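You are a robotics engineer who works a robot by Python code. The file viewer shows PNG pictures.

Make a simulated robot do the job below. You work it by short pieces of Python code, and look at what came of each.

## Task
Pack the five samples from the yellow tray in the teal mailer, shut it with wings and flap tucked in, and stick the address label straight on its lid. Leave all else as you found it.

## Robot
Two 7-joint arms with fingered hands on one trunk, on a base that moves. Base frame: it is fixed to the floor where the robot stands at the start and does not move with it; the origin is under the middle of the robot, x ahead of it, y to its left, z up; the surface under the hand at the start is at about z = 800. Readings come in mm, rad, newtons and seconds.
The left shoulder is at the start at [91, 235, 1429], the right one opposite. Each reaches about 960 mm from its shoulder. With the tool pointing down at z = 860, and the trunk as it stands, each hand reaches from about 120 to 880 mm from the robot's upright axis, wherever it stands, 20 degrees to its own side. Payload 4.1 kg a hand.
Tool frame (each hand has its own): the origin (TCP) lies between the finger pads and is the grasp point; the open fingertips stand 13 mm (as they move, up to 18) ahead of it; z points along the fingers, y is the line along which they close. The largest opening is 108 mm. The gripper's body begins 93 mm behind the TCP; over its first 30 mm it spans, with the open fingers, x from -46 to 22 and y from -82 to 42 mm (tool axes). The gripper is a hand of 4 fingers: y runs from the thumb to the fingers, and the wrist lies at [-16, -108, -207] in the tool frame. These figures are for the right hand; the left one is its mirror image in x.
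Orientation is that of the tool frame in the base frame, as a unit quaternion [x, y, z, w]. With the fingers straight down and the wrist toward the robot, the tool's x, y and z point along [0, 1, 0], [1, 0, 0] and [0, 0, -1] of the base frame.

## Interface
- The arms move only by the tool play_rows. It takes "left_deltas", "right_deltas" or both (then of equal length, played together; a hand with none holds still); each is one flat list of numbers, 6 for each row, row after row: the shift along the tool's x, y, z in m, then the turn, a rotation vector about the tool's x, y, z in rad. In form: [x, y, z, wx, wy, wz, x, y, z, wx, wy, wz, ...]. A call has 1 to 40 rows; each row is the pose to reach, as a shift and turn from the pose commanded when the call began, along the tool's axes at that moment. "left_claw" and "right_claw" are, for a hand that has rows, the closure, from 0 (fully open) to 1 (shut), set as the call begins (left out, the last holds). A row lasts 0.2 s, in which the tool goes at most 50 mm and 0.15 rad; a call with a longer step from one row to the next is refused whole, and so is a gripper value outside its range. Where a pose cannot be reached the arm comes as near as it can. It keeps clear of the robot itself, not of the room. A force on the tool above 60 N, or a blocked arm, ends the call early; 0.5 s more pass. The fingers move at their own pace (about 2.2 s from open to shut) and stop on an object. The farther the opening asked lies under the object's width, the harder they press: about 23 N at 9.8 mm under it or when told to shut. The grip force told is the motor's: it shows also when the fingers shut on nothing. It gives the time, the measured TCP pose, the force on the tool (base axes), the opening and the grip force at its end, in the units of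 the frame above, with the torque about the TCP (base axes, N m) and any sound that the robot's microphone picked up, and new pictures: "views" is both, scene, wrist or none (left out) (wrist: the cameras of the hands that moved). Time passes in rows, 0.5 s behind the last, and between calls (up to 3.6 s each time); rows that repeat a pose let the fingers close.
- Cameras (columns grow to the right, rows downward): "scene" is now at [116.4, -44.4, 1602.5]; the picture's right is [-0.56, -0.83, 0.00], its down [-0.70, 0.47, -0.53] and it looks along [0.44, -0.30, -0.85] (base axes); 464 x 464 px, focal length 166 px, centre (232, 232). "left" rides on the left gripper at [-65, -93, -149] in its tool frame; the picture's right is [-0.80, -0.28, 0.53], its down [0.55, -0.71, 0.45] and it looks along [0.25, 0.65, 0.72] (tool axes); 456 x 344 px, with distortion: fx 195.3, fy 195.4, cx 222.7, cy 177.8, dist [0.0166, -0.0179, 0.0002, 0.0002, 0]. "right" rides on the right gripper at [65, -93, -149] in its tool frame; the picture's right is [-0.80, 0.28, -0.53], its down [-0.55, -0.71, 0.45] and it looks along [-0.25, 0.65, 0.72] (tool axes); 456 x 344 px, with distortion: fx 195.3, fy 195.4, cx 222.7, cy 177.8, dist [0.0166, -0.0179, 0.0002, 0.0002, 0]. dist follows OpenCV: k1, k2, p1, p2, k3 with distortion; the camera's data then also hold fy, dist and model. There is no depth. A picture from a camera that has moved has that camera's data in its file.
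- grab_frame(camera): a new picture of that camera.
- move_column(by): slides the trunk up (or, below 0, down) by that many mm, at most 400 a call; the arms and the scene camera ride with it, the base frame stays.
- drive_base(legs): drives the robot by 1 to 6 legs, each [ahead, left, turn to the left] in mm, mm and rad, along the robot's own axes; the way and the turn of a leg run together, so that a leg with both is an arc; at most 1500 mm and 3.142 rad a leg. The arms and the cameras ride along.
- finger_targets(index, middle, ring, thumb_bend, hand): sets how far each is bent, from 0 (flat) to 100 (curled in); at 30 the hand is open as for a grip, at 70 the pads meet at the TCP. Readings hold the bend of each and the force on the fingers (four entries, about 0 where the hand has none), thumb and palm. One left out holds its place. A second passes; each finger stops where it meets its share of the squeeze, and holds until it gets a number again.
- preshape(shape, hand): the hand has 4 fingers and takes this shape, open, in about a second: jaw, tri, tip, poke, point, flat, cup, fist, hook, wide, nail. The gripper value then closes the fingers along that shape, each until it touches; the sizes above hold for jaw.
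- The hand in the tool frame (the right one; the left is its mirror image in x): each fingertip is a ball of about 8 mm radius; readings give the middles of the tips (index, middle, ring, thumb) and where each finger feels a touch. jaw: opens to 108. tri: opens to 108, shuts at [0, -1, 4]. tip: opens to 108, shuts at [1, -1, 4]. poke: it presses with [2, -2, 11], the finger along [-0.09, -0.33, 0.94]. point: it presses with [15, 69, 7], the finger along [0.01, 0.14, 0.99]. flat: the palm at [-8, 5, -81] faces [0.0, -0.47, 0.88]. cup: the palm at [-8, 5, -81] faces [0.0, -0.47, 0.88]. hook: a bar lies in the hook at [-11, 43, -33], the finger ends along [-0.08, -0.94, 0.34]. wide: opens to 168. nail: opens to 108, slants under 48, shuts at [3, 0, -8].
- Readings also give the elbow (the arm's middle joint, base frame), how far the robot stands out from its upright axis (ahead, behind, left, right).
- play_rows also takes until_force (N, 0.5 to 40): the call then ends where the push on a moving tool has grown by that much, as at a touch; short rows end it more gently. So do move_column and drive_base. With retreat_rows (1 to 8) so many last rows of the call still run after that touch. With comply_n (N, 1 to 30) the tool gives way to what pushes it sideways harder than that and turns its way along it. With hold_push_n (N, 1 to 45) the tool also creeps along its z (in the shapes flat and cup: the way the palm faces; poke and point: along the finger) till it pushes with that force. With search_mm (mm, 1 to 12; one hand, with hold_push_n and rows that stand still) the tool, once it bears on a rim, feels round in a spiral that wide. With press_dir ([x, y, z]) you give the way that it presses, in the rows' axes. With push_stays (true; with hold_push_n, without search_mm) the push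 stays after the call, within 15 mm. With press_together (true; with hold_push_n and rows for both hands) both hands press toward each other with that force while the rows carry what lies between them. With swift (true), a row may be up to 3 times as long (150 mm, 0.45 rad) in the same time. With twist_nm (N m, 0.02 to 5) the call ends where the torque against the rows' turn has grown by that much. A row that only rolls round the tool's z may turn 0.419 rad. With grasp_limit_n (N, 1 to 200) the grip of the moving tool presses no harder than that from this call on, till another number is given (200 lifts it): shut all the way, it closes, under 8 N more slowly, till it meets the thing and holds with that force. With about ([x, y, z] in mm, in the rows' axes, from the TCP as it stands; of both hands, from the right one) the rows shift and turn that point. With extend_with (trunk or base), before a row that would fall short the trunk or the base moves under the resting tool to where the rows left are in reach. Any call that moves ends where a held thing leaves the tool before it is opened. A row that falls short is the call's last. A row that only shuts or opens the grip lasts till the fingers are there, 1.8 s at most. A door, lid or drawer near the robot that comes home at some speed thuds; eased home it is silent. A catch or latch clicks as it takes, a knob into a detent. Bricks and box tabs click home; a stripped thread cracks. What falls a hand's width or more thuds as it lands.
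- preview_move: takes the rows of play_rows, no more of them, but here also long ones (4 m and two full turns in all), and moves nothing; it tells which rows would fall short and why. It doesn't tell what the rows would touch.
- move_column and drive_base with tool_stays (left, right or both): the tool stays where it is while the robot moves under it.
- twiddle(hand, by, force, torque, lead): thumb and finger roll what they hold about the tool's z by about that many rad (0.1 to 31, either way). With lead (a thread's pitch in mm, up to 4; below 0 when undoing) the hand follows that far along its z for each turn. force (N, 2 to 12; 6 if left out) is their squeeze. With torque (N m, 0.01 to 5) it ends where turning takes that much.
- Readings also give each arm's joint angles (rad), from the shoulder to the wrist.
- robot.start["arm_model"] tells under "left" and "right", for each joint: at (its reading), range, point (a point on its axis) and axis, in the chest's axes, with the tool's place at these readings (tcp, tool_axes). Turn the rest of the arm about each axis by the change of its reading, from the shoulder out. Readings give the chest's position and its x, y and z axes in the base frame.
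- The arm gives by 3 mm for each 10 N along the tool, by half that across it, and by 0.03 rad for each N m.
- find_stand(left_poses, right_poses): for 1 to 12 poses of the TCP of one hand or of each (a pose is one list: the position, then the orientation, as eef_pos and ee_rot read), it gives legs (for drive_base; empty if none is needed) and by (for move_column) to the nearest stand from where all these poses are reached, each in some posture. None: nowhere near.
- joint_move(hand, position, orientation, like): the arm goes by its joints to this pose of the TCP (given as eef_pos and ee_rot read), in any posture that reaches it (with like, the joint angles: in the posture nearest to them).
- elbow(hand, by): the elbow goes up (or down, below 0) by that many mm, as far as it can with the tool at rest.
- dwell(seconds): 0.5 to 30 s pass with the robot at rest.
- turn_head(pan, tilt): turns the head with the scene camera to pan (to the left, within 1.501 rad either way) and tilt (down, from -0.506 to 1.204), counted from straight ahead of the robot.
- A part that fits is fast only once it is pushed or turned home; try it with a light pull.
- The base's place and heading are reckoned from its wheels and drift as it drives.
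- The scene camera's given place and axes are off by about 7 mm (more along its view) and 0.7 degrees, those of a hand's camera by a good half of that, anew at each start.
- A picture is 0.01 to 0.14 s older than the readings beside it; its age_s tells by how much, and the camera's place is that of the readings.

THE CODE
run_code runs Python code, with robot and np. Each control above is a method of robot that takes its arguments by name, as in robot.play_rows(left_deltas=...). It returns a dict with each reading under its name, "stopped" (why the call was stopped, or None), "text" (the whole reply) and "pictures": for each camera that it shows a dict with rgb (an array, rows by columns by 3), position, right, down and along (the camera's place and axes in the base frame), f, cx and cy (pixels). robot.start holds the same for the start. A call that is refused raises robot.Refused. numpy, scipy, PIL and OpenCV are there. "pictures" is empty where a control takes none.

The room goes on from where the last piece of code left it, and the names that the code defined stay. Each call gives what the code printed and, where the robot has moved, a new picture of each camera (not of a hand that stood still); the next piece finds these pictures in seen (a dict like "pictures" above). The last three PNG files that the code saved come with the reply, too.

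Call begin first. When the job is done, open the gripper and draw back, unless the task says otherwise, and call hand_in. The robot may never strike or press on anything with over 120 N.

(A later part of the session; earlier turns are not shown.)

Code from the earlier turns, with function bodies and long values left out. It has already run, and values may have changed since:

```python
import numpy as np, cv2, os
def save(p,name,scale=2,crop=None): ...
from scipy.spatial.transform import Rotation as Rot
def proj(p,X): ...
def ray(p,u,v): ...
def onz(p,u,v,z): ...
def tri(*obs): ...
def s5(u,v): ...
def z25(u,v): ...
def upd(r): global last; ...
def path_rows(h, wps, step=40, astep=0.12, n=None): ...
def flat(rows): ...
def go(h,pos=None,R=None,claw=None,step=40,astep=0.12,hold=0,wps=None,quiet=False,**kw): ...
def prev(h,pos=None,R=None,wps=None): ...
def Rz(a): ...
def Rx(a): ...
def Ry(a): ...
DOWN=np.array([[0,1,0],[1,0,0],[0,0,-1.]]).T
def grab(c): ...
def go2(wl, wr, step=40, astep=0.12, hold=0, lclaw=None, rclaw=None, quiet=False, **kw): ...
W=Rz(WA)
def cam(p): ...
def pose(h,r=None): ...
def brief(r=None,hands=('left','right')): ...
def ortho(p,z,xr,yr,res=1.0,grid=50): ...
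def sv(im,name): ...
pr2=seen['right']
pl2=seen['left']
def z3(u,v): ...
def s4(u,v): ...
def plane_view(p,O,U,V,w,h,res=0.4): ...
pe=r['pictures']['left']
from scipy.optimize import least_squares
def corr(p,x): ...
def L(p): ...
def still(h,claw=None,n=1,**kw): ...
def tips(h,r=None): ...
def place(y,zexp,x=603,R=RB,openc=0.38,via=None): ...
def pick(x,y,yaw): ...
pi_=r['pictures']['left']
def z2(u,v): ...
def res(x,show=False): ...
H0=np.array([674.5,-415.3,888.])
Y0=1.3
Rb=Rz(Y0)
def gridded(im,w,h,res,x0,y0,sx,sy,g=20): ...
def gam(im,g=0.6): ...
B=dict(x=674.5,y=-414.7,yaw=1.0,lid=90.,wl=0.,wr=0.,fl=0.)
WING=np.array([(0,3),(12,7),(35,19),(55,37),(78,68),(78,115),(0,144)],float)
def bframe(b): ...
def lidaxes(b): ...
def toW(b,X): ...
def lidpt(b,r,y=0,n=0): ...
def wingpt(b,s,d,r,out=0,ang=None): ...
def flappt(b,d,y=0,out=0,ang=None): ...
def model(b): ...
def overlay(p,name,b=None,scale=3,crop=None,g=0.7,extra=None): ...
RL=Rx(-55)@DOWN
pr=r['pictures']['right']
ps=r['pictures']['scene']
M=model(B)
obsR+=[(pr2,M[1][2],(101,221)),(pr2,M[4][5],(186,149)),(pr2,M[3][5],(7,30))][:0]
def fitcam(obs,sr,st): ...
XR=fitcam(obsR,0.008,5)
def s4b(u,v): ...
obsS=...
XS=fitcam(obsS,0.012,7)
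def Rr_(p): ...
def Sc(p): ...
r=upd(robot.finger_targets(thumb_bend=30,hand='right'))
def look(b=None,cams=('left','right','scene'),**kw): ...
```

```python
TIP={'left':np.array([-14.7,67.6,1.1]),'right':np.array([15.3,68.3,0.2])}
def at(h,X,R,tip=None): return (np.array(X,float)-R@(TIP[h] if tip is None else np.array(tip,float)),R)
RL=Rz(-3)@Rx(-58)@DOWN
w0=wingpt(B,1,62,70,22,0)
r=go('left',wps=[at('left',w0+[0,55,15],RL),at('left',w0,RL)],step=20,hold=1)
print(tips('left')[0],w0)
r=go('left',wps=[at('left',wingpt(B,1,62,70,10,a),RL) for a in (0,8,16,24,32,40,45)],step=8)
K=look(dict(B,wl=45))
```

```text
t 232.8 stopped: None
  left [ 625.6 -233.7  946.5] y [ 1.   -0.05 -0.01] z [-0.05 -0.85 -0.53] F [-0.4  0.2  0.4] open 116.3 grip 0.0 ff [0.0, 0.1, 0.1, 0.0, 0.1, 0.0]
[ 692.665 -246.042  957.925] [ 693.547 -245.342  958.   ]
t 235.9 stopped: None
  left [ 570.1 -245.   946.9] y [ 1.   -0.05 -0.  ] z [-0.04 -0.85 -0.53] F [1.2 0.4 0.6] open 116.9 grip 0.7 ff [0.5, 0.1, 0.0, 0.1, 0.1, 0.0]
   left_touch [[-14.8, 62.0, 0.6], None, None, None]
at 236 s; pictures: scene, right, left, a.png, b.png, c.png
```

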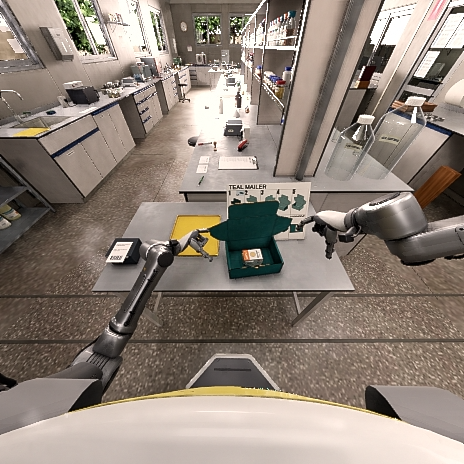

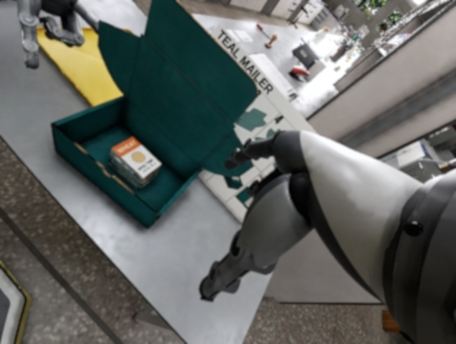

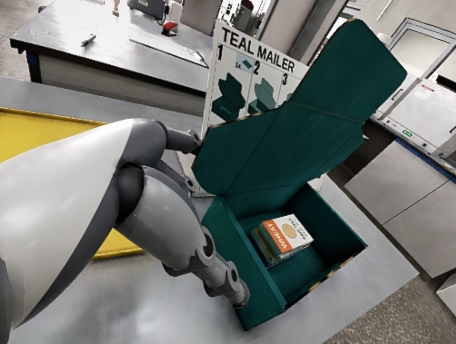

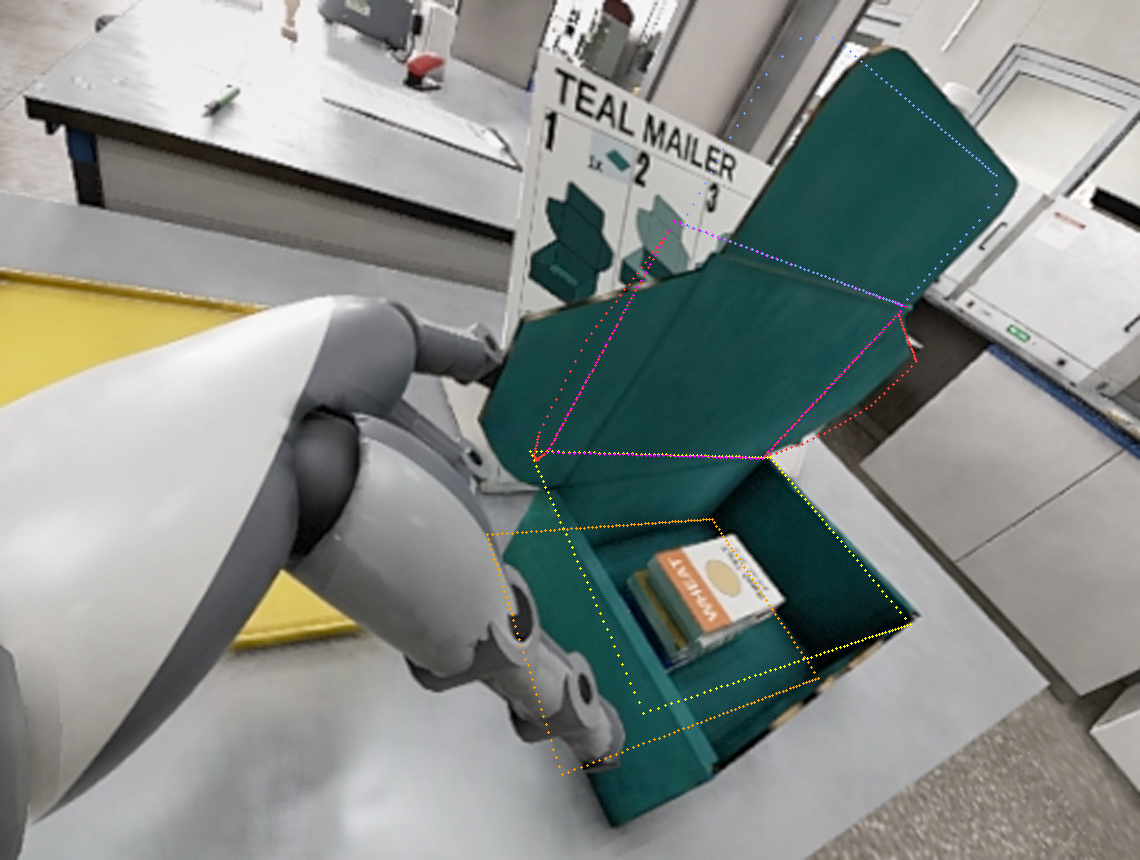

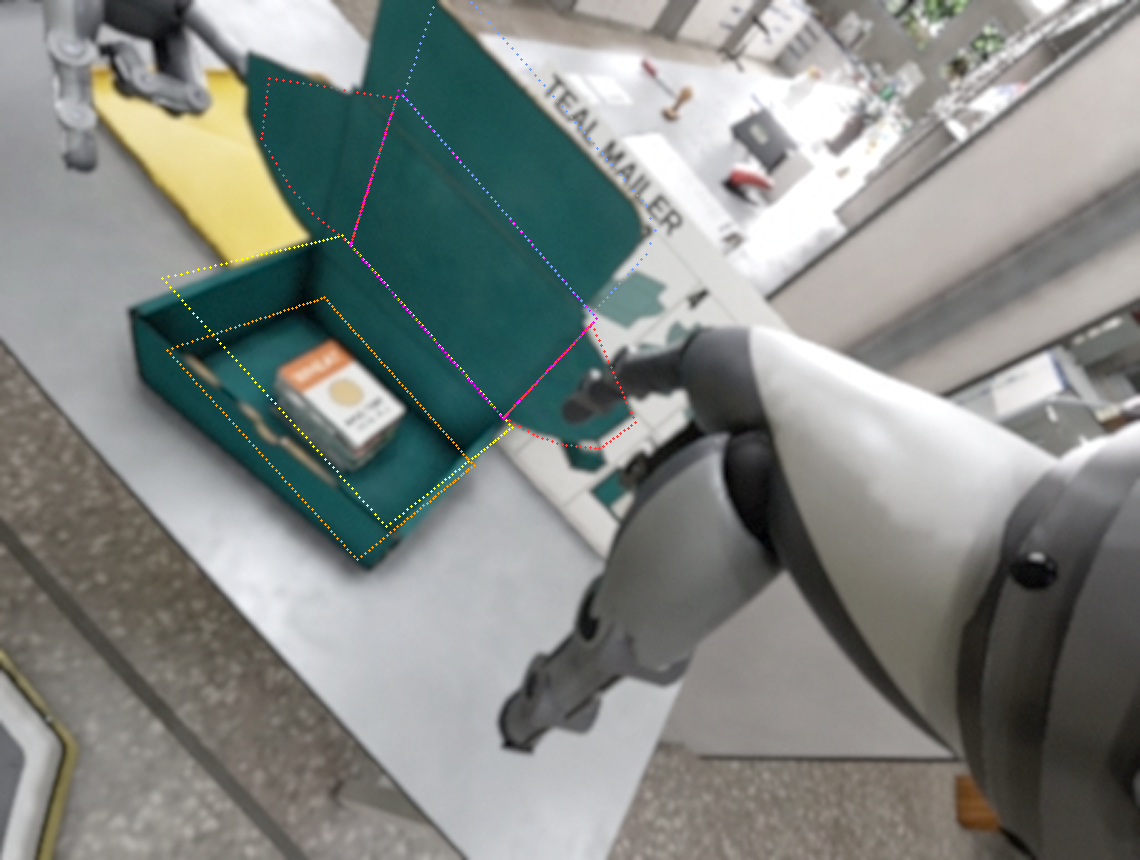

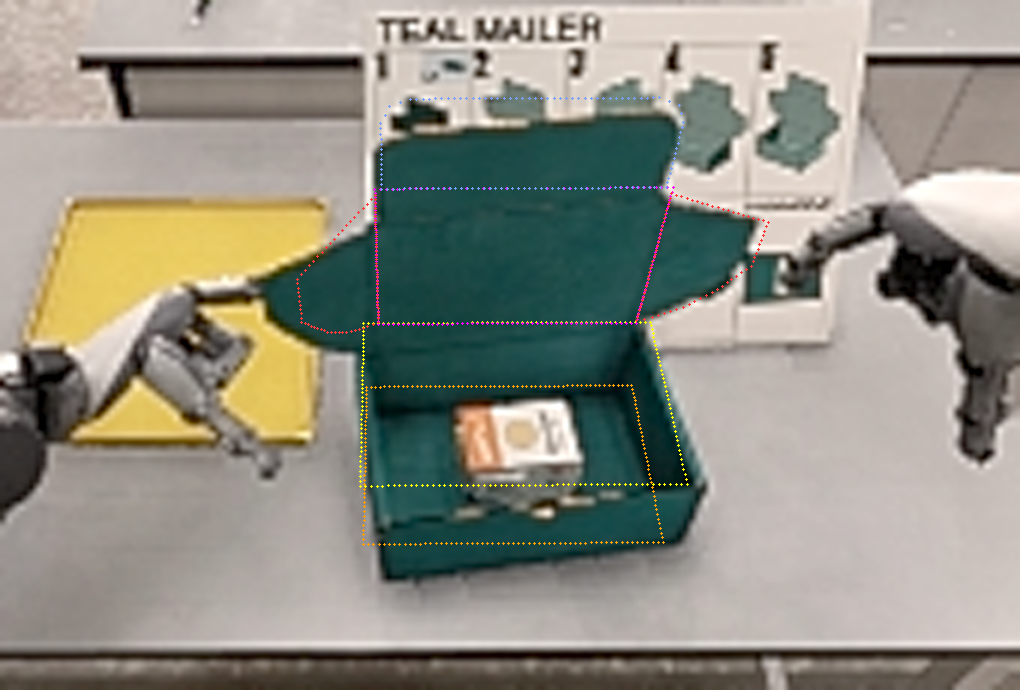

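```python
def named(b,n):
    if isinstance(n,tuple): 
        return {'w':wingpt,'f':flappt,'l':lidpt}[n[0]](b,*n[1:])
    M=model(b)
    return dict(BLt=M[0][0],FLt=M[0][1],FRt=M[0][2],BRt=M[0][3],BLb=M[1][0],FLb=M[1][1],FRb=M[1][2],BRb=M[1][3],
      lidL=M[2][1],lidR=M[2][2],wlT=M[3][5],wlB=M[3][4],wrT=M[4][5],wrB=M[4][4],fL=flappt(b,73,96),fR=flappt(b,73,-96))[n]
def fitB(obs,keys,b0=None):
    b0=dict(b0 or B)
    def mk(x): return dict(b0,**{k:float(v) for k,v in zip(keys,x)})
    def f(x):
        b=mk(x); return np.r_[np.concatenate([proj(p,named(b,n))[0]-uv for p,n,uv in obs]),(x-[b0[k] for k in keys])*0.003]
    s=least_squares(f,[b0[k] for k in keys],loss='soft_l1')
    b=mk(s.x); print({k:round(v,1) for k,v in b.items()},'max res',np.abs(f(s.x)).max().round(1)); return b
def ob(p,sc_=2.5,**kw): return [(p,n,np.array([(uv[0]+.5)/sc_-.5,(uv[1]+.5)/sc_-.5])) for n,uv in kw.items()]
B1=fitB(ob(K['left'],FLb=(613,827),FRt=(919,615),wlT=(524,320),wlB=(482,421),lidL=(722,253),fL=(872,52))+ob(K['right'],FLt=(130,310),FLb=(141,378),FRb=(370,570),wlT=(250,53),lidR=(585,314)),['x','y','yaw','lid','wl','fl'])
P,R=pose('left')
r=go('left',wps=[(P+[20,10,0],R),(P+[25,50,15],R)],step=10,hold=2)
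K=look(B1)
```

```text
{'x': 658.9, 'y': -410.3, 'yaw': 9.0, 'lid': 87.9, 'wl': 4.4, 'wr': 0.0, 'fl': 0.8} max res 3.9
t 238.1 stopped: None
  left [ 592.8 -192.6  961.4] y [ 1.   -0.05  0.  ] z [-0.04 -0.85 -0.53] F [ 0.4 -0.2 -0.5] open 116.5 grip 0.0 ff [0.1, 0.1, 0.2, 0.0, 0.1, 0.1]
at 238 s; pictures: scene, left, a.png, b.png, c.png
```

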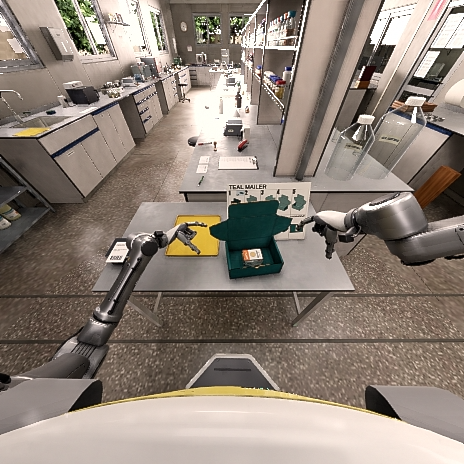

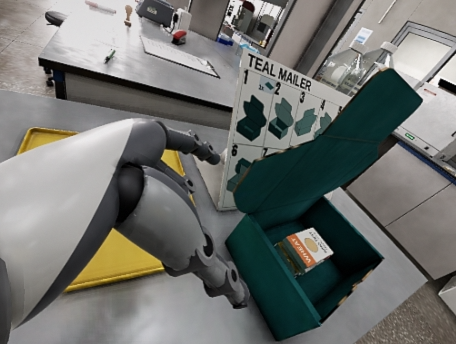

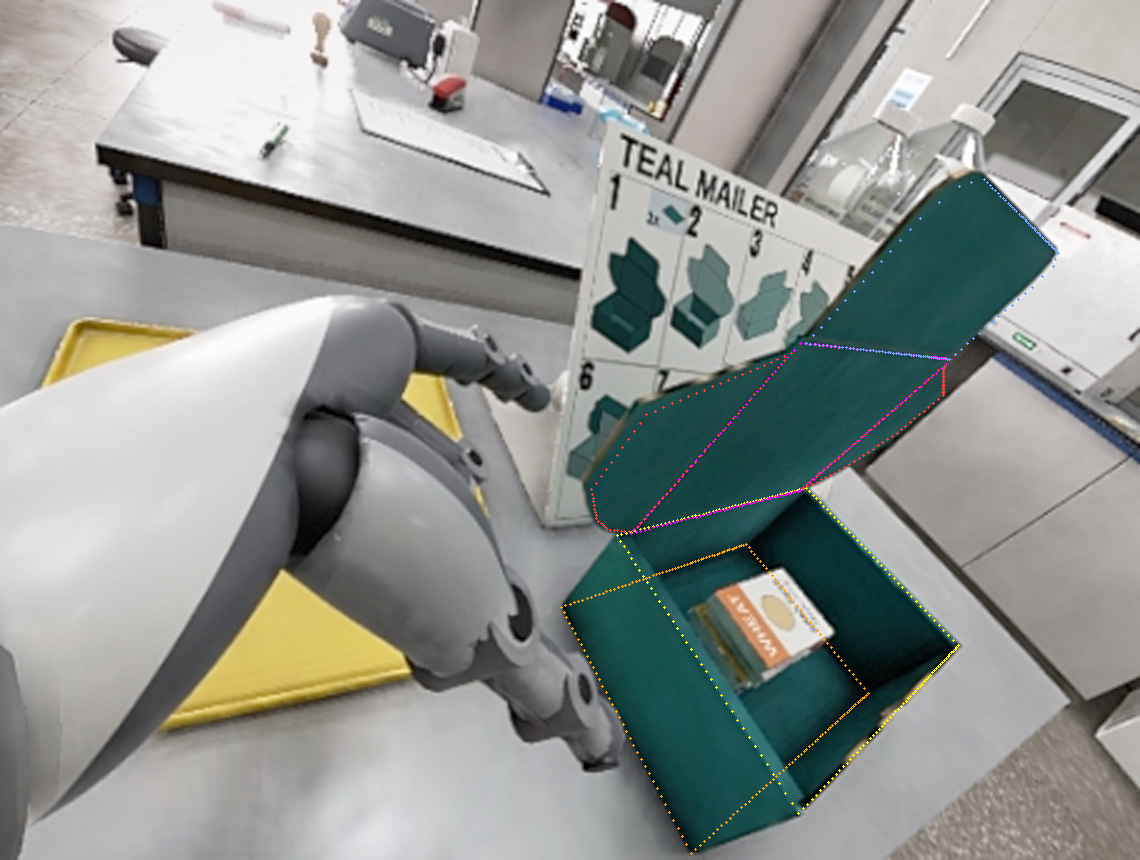

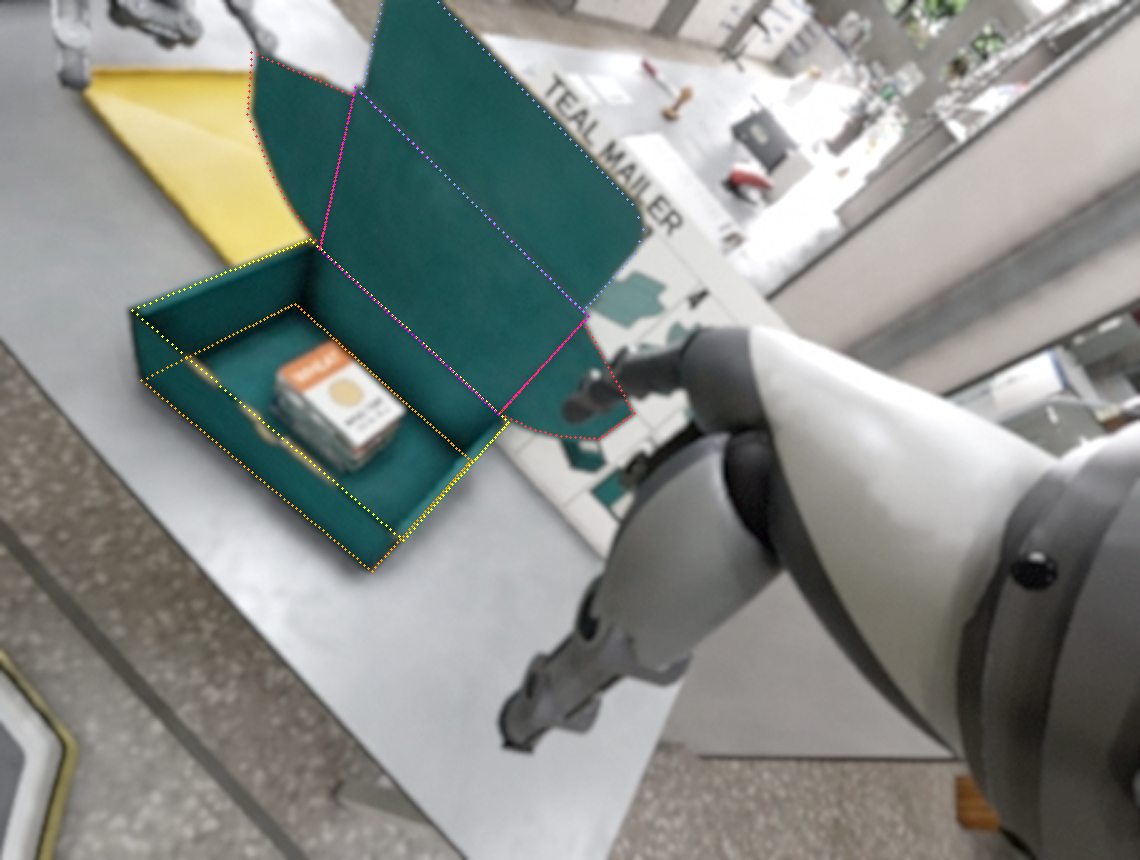

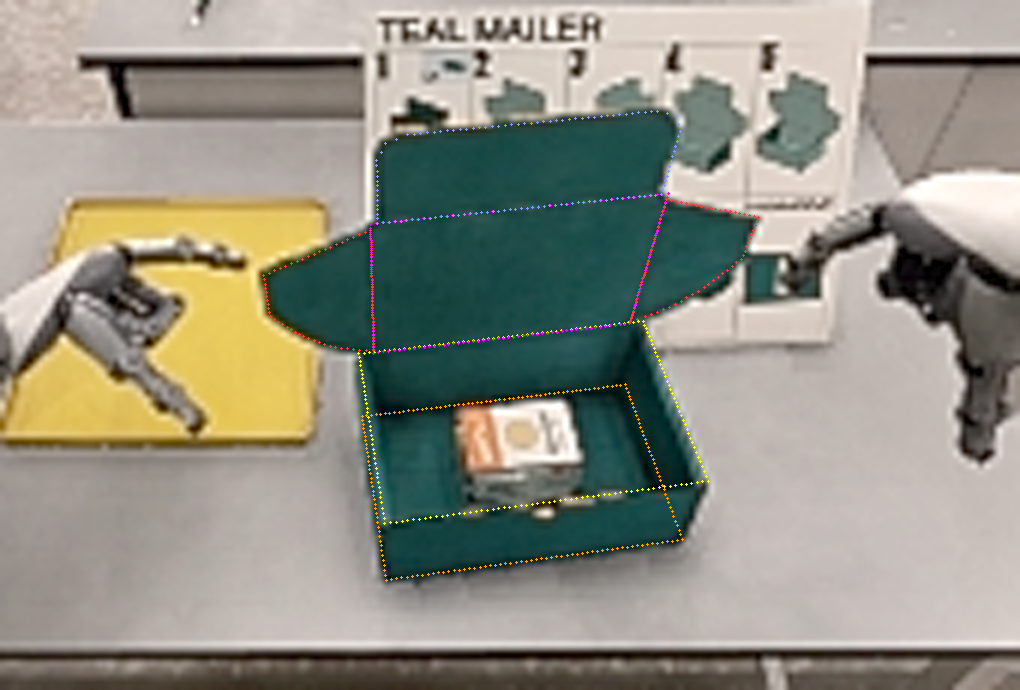

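```python
B=fitB(ob(K['left'],FLb=(693,853),FLt=(800,815),FRt=(960,645),BLb=(564,606),wlT=(637,401),wlB=(583,487),lidL=(800,340),lidR=(950,360))+ob(K['right'],FLt=(130,310),FLb=(141,378),FRb=(370,570),wlT=(258,53),lidR=(585,314)),['x','y','yaw','lid','wl'],B1)
print('stack top',tri((K['left'],*z25(778,611)),(K['right'],*z25(346,392))))
r=upd(robot.preshape(shape='poke',hand='right')); print(r['right_fingertips'])
RH=Rz(B['yaw'])@Rx(30)@DOWN
X=toW(B,[-73,-12,0])
wps=[([530,-520,1000],Rz(12)@Rx(15)@DOWN),([X[0]-8,X[1]-15,930],RH),([X[0],X[1],890],RH)]
prev('right',wps=wps)
r=go('right',wps=wps,step=25,hold=1)
print(tips('right'),W.T@np.array(r['right_elbow']),r['right_joint angles'])
K=look()
```

```text
{'x': 658.2, 'y': -410.2, 'yaw': 8.9, 'lid': 88.4, 'wl': 0.3, 'wr': 0.0, 'fl': 0.8} max res 2.8
stack top (array([ 584.712, -422.822,  862.59 ]), [0.8, 0.8])
[[1.9, 5.0, 4.8], [-9.8, -3.9, -45.1], [-27.4, -8.6, -53.6], [6.5, 0.2, -42.2]]
right hand would fall short: row 2, 3, 4, 5, 6, 7 (row 2: joint 1, 2 at its end (1 is at the shoulder); short by 7.0 mm and 0.017 rad; another posture of the arm reaches the last pose; with extend_with the robot looks for a place from which the rows are in reach)
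right fingertips at the last pose, as now bent (base frame): [[373.0, -629.0, 888.0], [356.0, -661.0, 925.0], [347.0, -679.0, 924.0], [364.0, -646.0, 930.0]]
t 241.2 stopped: None
  right [ 512.7 -551.7 1033.3] y [0.96 0.26 0.  ] z [-0.04  0.15 -0.99] F [ 0.2  0.3 -0.2] open 0.0 grip 0.0 ff [0.1, 0.0, 0.0, 0.0, 0.0, 0.0]
[[ 511.949 -548.303 1031.412]
 [ 514.166 -570.227 1081.935]
 [ 515.01  -588.128 1088.177]
 [ 510.295 -552.66  1077.783]] [ 294.407 -818.821 1484.6  ] [-1.159, 2.553, 0.511, 2.199, -0.077, -0.391, 2.384]
at 241 s; pictures: scene, right, a.png, b.png, c.png
```

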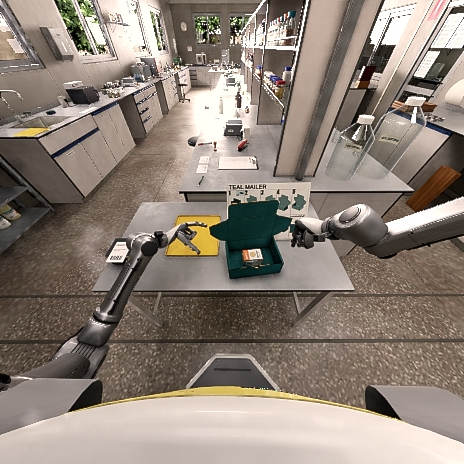

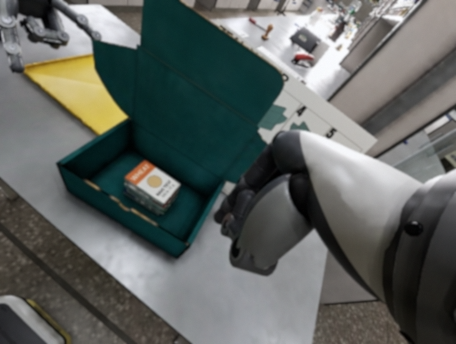

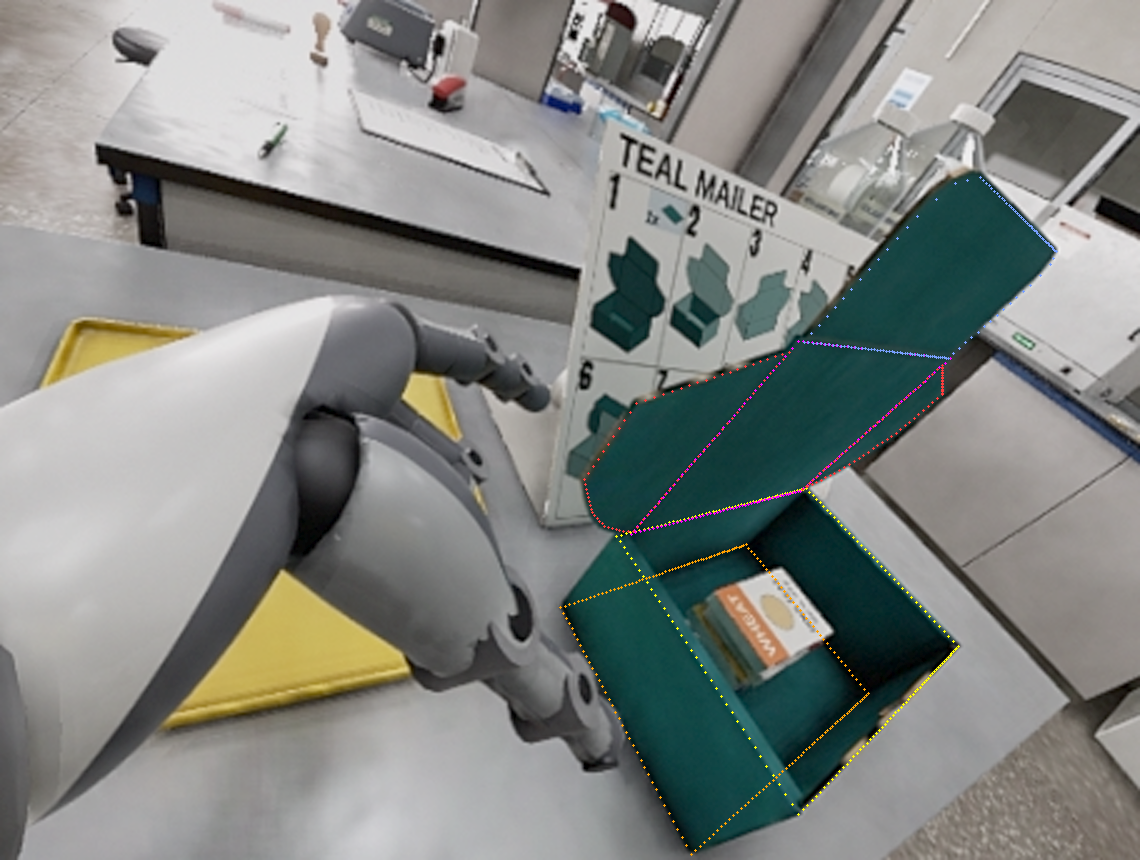

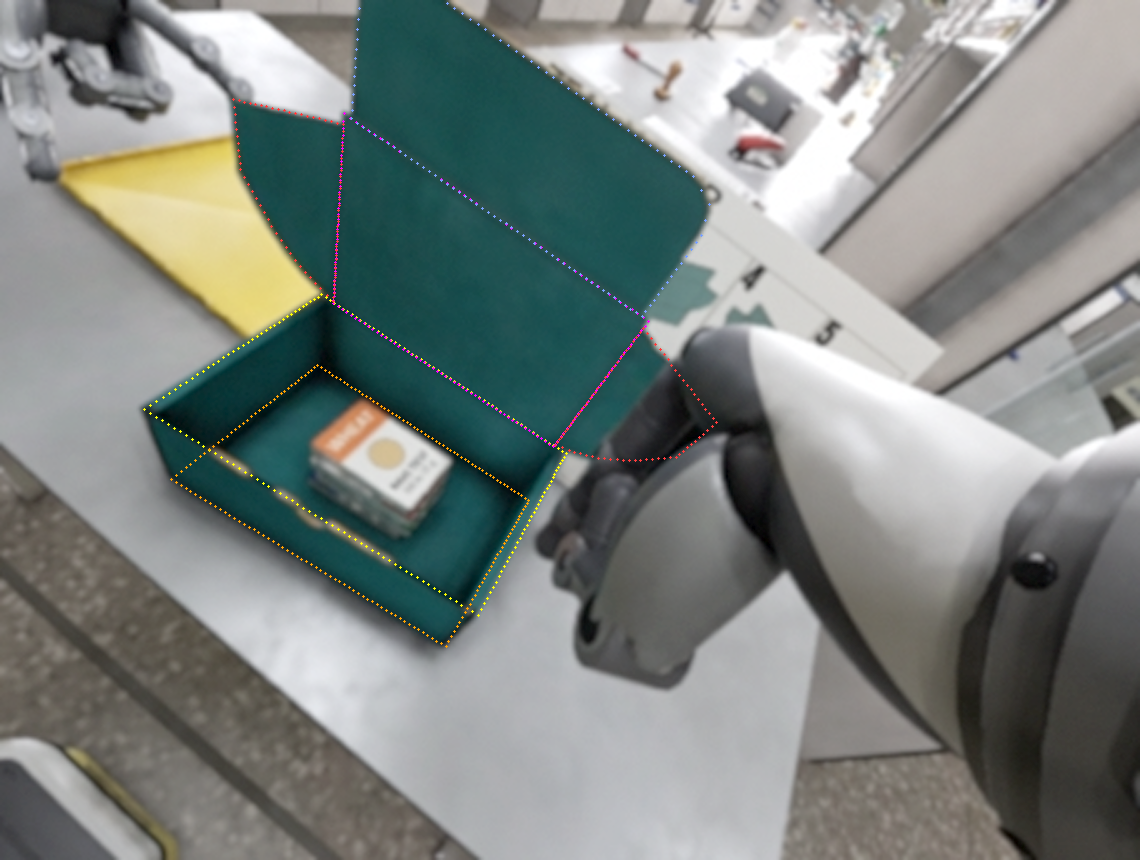

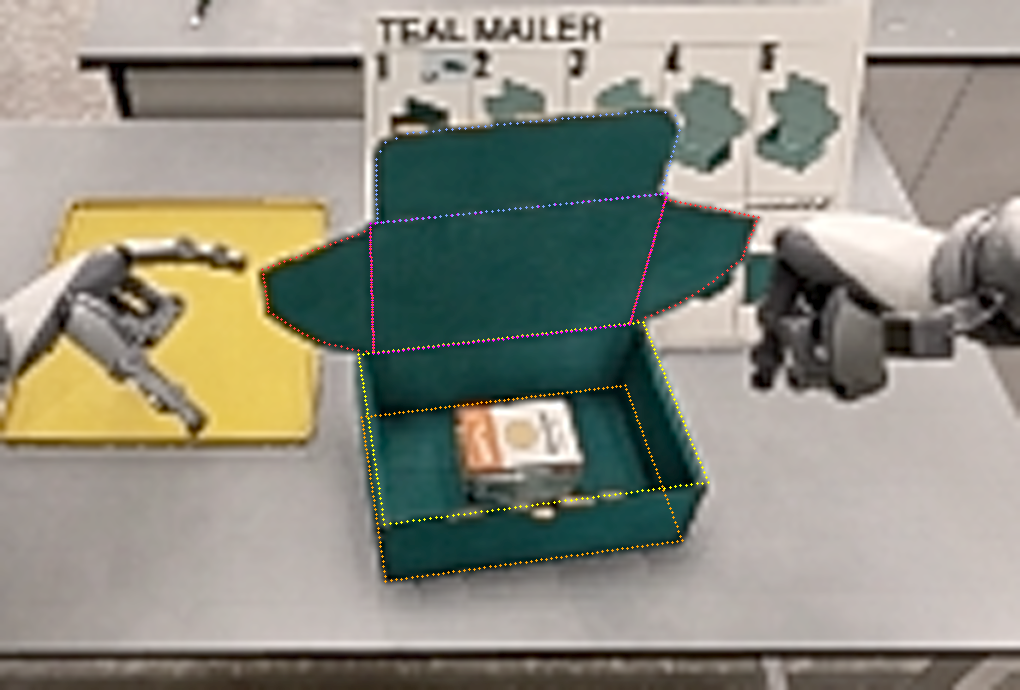

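```python
r=go('right',wps=[([470,-620,1080],Rz(12)@DOWN),([420,-760,1100],Rz(10)@DOWN)],step=30)
print(r['right_joint angles'])
def jm(h,pos,R,like=None):
    a=dict(hand=h,position=list(map(float,W@np.array(pos,float))),orientation=list(map(float,Rot.from_matrix(W@R).as_quat())))
    if like is not None: a['like']=list(like)
    r=upd(robot.joint_move(**a)); brief(r,(h,)); print(W.T@np.array(r[h+'_elbow']),r[h+'_joint angles']); return r
try:
    r=jm('right',[450,-740,1100],Rz(15)@Rx(35)@DOWN,like=[0.3,0.6,-0.6,2.3,0.8,-1.1,1.1])
except robot.Refused as e: print('refused',e)
```

```text
t 244.1 stopped: None
  right [ 420.7 -761.4 1097.6] y [0.99 0.17 0.  ] z [ 0.  0. -1.] F [-0.2  0.5  0.4] open 0.0 grip 0.1 ff [0.0, 0.0, 0.1, 0.0, 0.0, 0.0]
[0.037, 2.26, -0.808, 2.367, -0.122, -0.159, 2.019]
t 247.4 stopped: None
  right [ 450.  -740.4 1100.5] y [ 0.97  0.26 -0.  ] z [-0.15  0.55 -0.82] F [-0.8 -0.7  0.4] open 0.0 grip 0.1 ff [0.0, 0.1, 0.0, 0.0, 0.0, 0.0]
[  36.798 -950.456 1256.7  ] [-0.326, 1.391, 0.349, 2.157, 1.909, -0.939, 0.25]
at 247 s; pictures: scene, right
```

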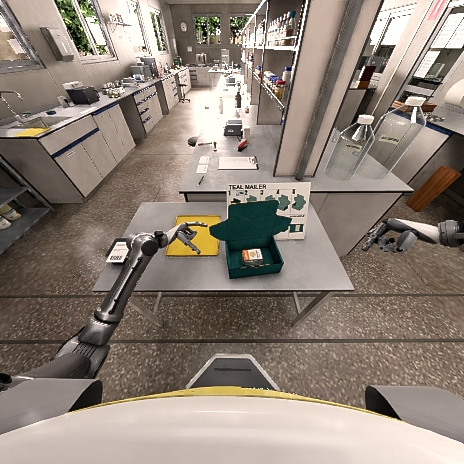

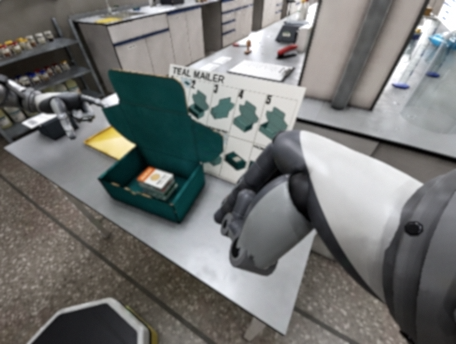

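```python
wps=[([530,-540,1000],RH),([X[0]-8,X[1]-15,930],RH),([X[0],X[1],890],RH)]
q=prev('right',wps=wps)
if 'short' not in q['text']:
    r=go('right',wps=wps,step=25,hold=1)
    print(tips('right'),W.T@np.array(r['right_elbow']),r['right_joint angles'])
    K=look()
```

```text
every row is in reach
right fingertips at the last pose, as now bent (base frame): [[370.0, -627.0, 889.0], [356.0, -663.0, 930.0], [348.0, -680.0, 929.0], [361.0, -646.0, 932.0]]
t 252.0 stopped: None
  right [ 587.9 -432.7  892.6] y [0.99 0.15 0.  ] z [-0.08  0.5  -0.86] F [ 0.  -0.1 -0.5] open 0.0 grip 0.0 ff [0.0, 0.0, 0.1, 0.0, 0.0, 0.0]
[[ 587.498 -428.833  892.09 ]
 [ 589.927 -467.534  931.262]
 [ 588.944 -486.477  930.725]
 [ 587.991 -449.368  933.924]] [ 225.143 -770.56  1025.1  ] [0.351, 0.635, -0.71, 1.951, 0.571, -0.932, 0.969]
at 252 s; pictures: scene, right, a.png, b.png, c.png
```

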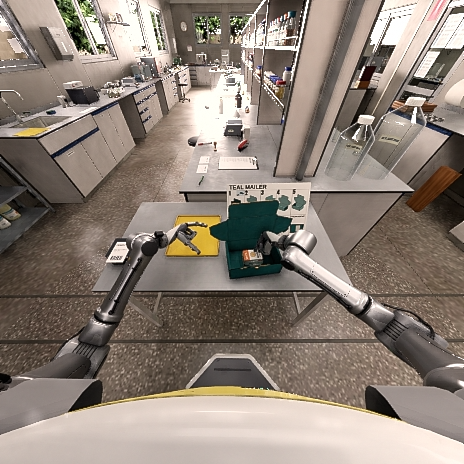

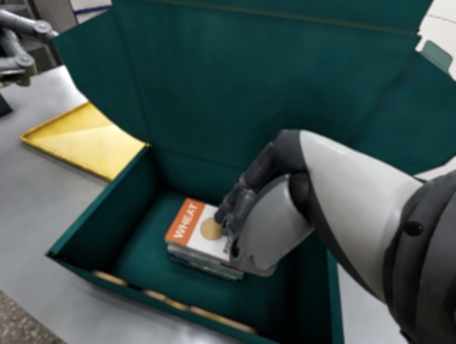

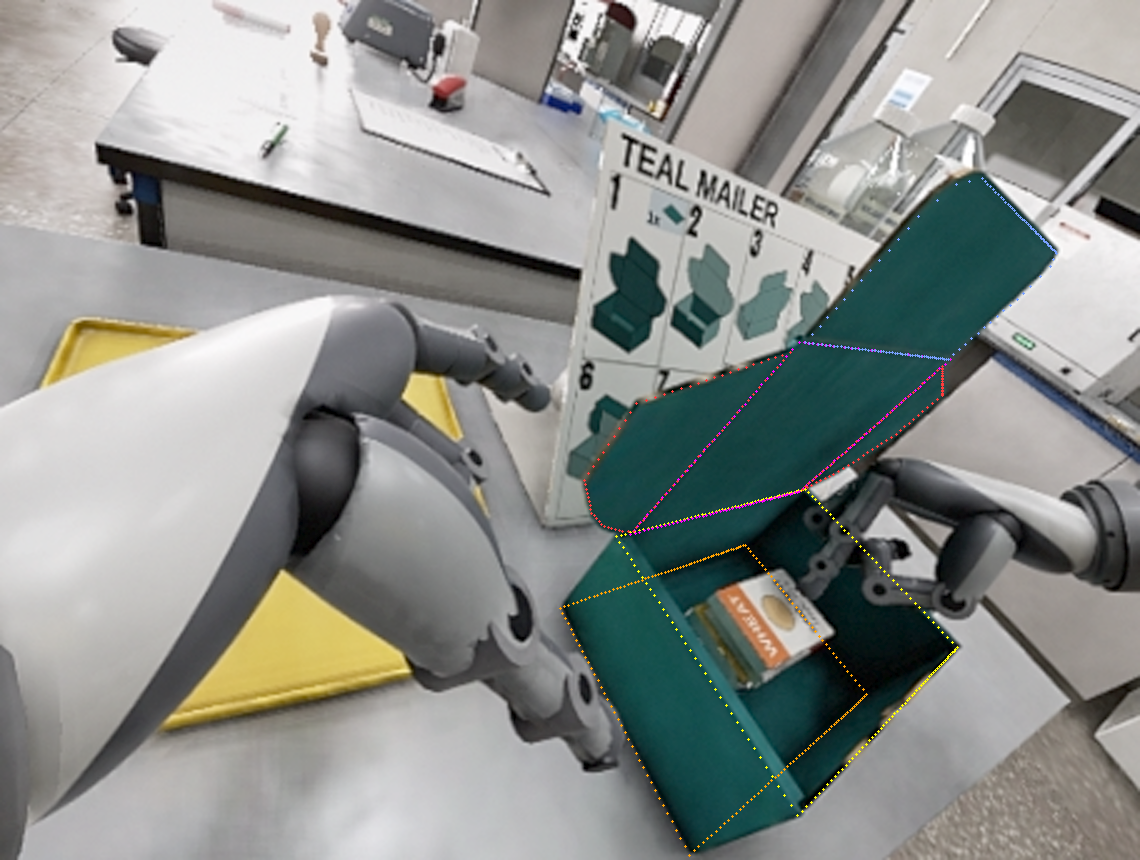

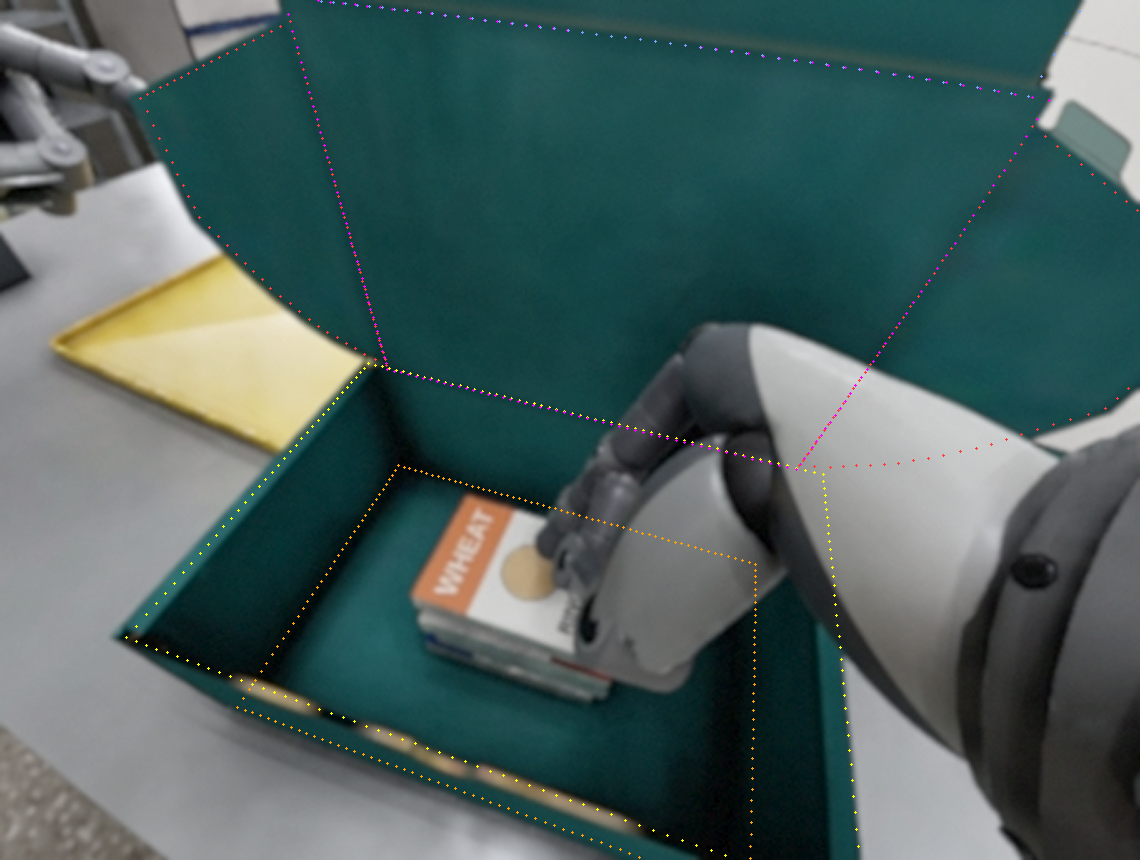

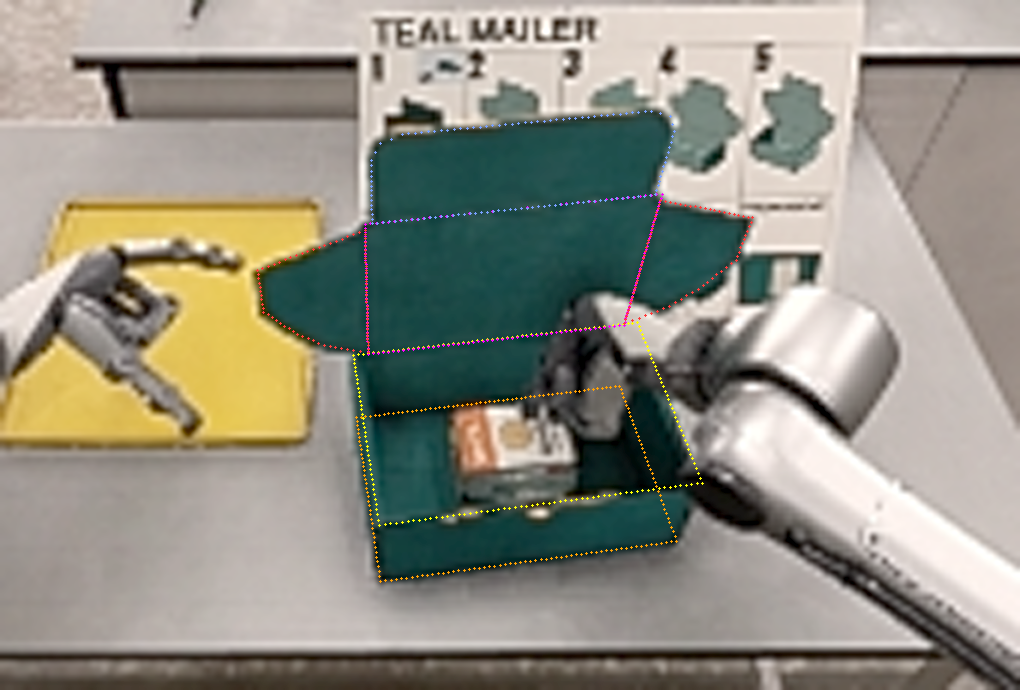

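```python
def press(h,N,n=8,d=(0,0,-1)):
    P,R=pose(h)
    r=still(h,None,n,hold_push_n=N,press_dir=list(map(float,R.T@np.array(d,float))),push_stays=True); brief(r,(h,)); return r
r=go('right',[X[0]-1,X[1]+5,862],RH,step=3,until_force=3)
r=press('right',12)
RL=Rz(B['yaw']-4)@Rx(-58)@DOWN
w0=wingpt(B,1,60,66,22,0)
r=go('left',wps=[at('left',w0+[0,50,15],RL),at('left',w0,RL)],step=20,hold=1)
r=go('left',wps=[at('left',wingpt(B,1,60,66,10,a),RL) for a in (0,8,16,24,32,40,50,60)],step=6)
brief()
K=look(dict(B,wl=60))
```

```text
t 254.2 stopped: stopped in row 9 (right hand): the force on the tool changed by as much as was asked; the commanded pose now lies on the row's line, as far along as the tool got
  right [ 588.7 -430.3  873.4] y [ 0.99  0.15 -0.  ] z [-0.08  0.49 -0.87] F [-0.2  0.   0.6] open 0.0 grip 0.0 ff [1.0, 0.0, 0.0, 0.0, 0.1, 0.0]
   right_touch [[-3.0, 2.6, 11.3], None, None, None]
t 256.3 stopped: None
  right [ 588.8 -429.6  872.4] y [0.99 0.16 0.  ] z [-0.08  0.49 -0.87] F [-1.1  0.4 11.1] open 0.0 grip 0.2 ff [10.2, 0.0, 0.1, 0.0, 0.0, 0.0]
   right_touch [[-3.1, 1.8, 8.8], None, None, None]
t 258.0 stopped: None
  left [ 582.4 -238.9  943.8] y [1.   0.08 0.  ] z [ 0.07 -0.85 -0.53] F [-0.1 -0.3  0.6] open 116.1 grip 0.1 ff [0.0, 0.0, 0.1, 0.1, 0.0, 0.1]
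   right_touch [[-3.3, 1.7, 10.4], None, None, None]
t 261.7 stopped: None
  left [ 521.1 -272.2  939.7] y [ 1.    0.09 -0.  ] z [ 0.08 -0.84 -0.54] F [ 0.8  2.  -1.1] open 118.7 grip 1.3 ff [2.2, 0.1, 0.0, 0.0, 0.1, 0.0]
   left_touch [[-15.7, 66.6, 2.9], None, None, None]
   right_touch [[-3.2, 4.4, 10.0], None, None, None]
t 261.7 stopped: None
  left [ 521.1 -272.2  939.7] y [ 1.    0.09 -0.  ] z [ 0.08 -0.84 -0.54] F [ 0.8  2.  -1.1] open 118.7 grip 1.3 ff [2.2, 0.1, 0.0, 0.0, 0.1, 0.0]
  right [ 588.5 -431.   872.5] y [0.99 0.16 0.01] z [-0.07  0.5  -0.87] F [-1.4 -1.  13.1] open 0.0 grip 0.1 ff [13.1, 0.1, 0.0, 0.0, 0.0, 0.1]
   left_touch [[-15.7, 66.6, 2.9], None, None, None]
   right_touch [[-3.2, 4.4, 10.0], None, None, None]
at 262 s; pictures: scene, right, left, a.png, b.png, c.png
```

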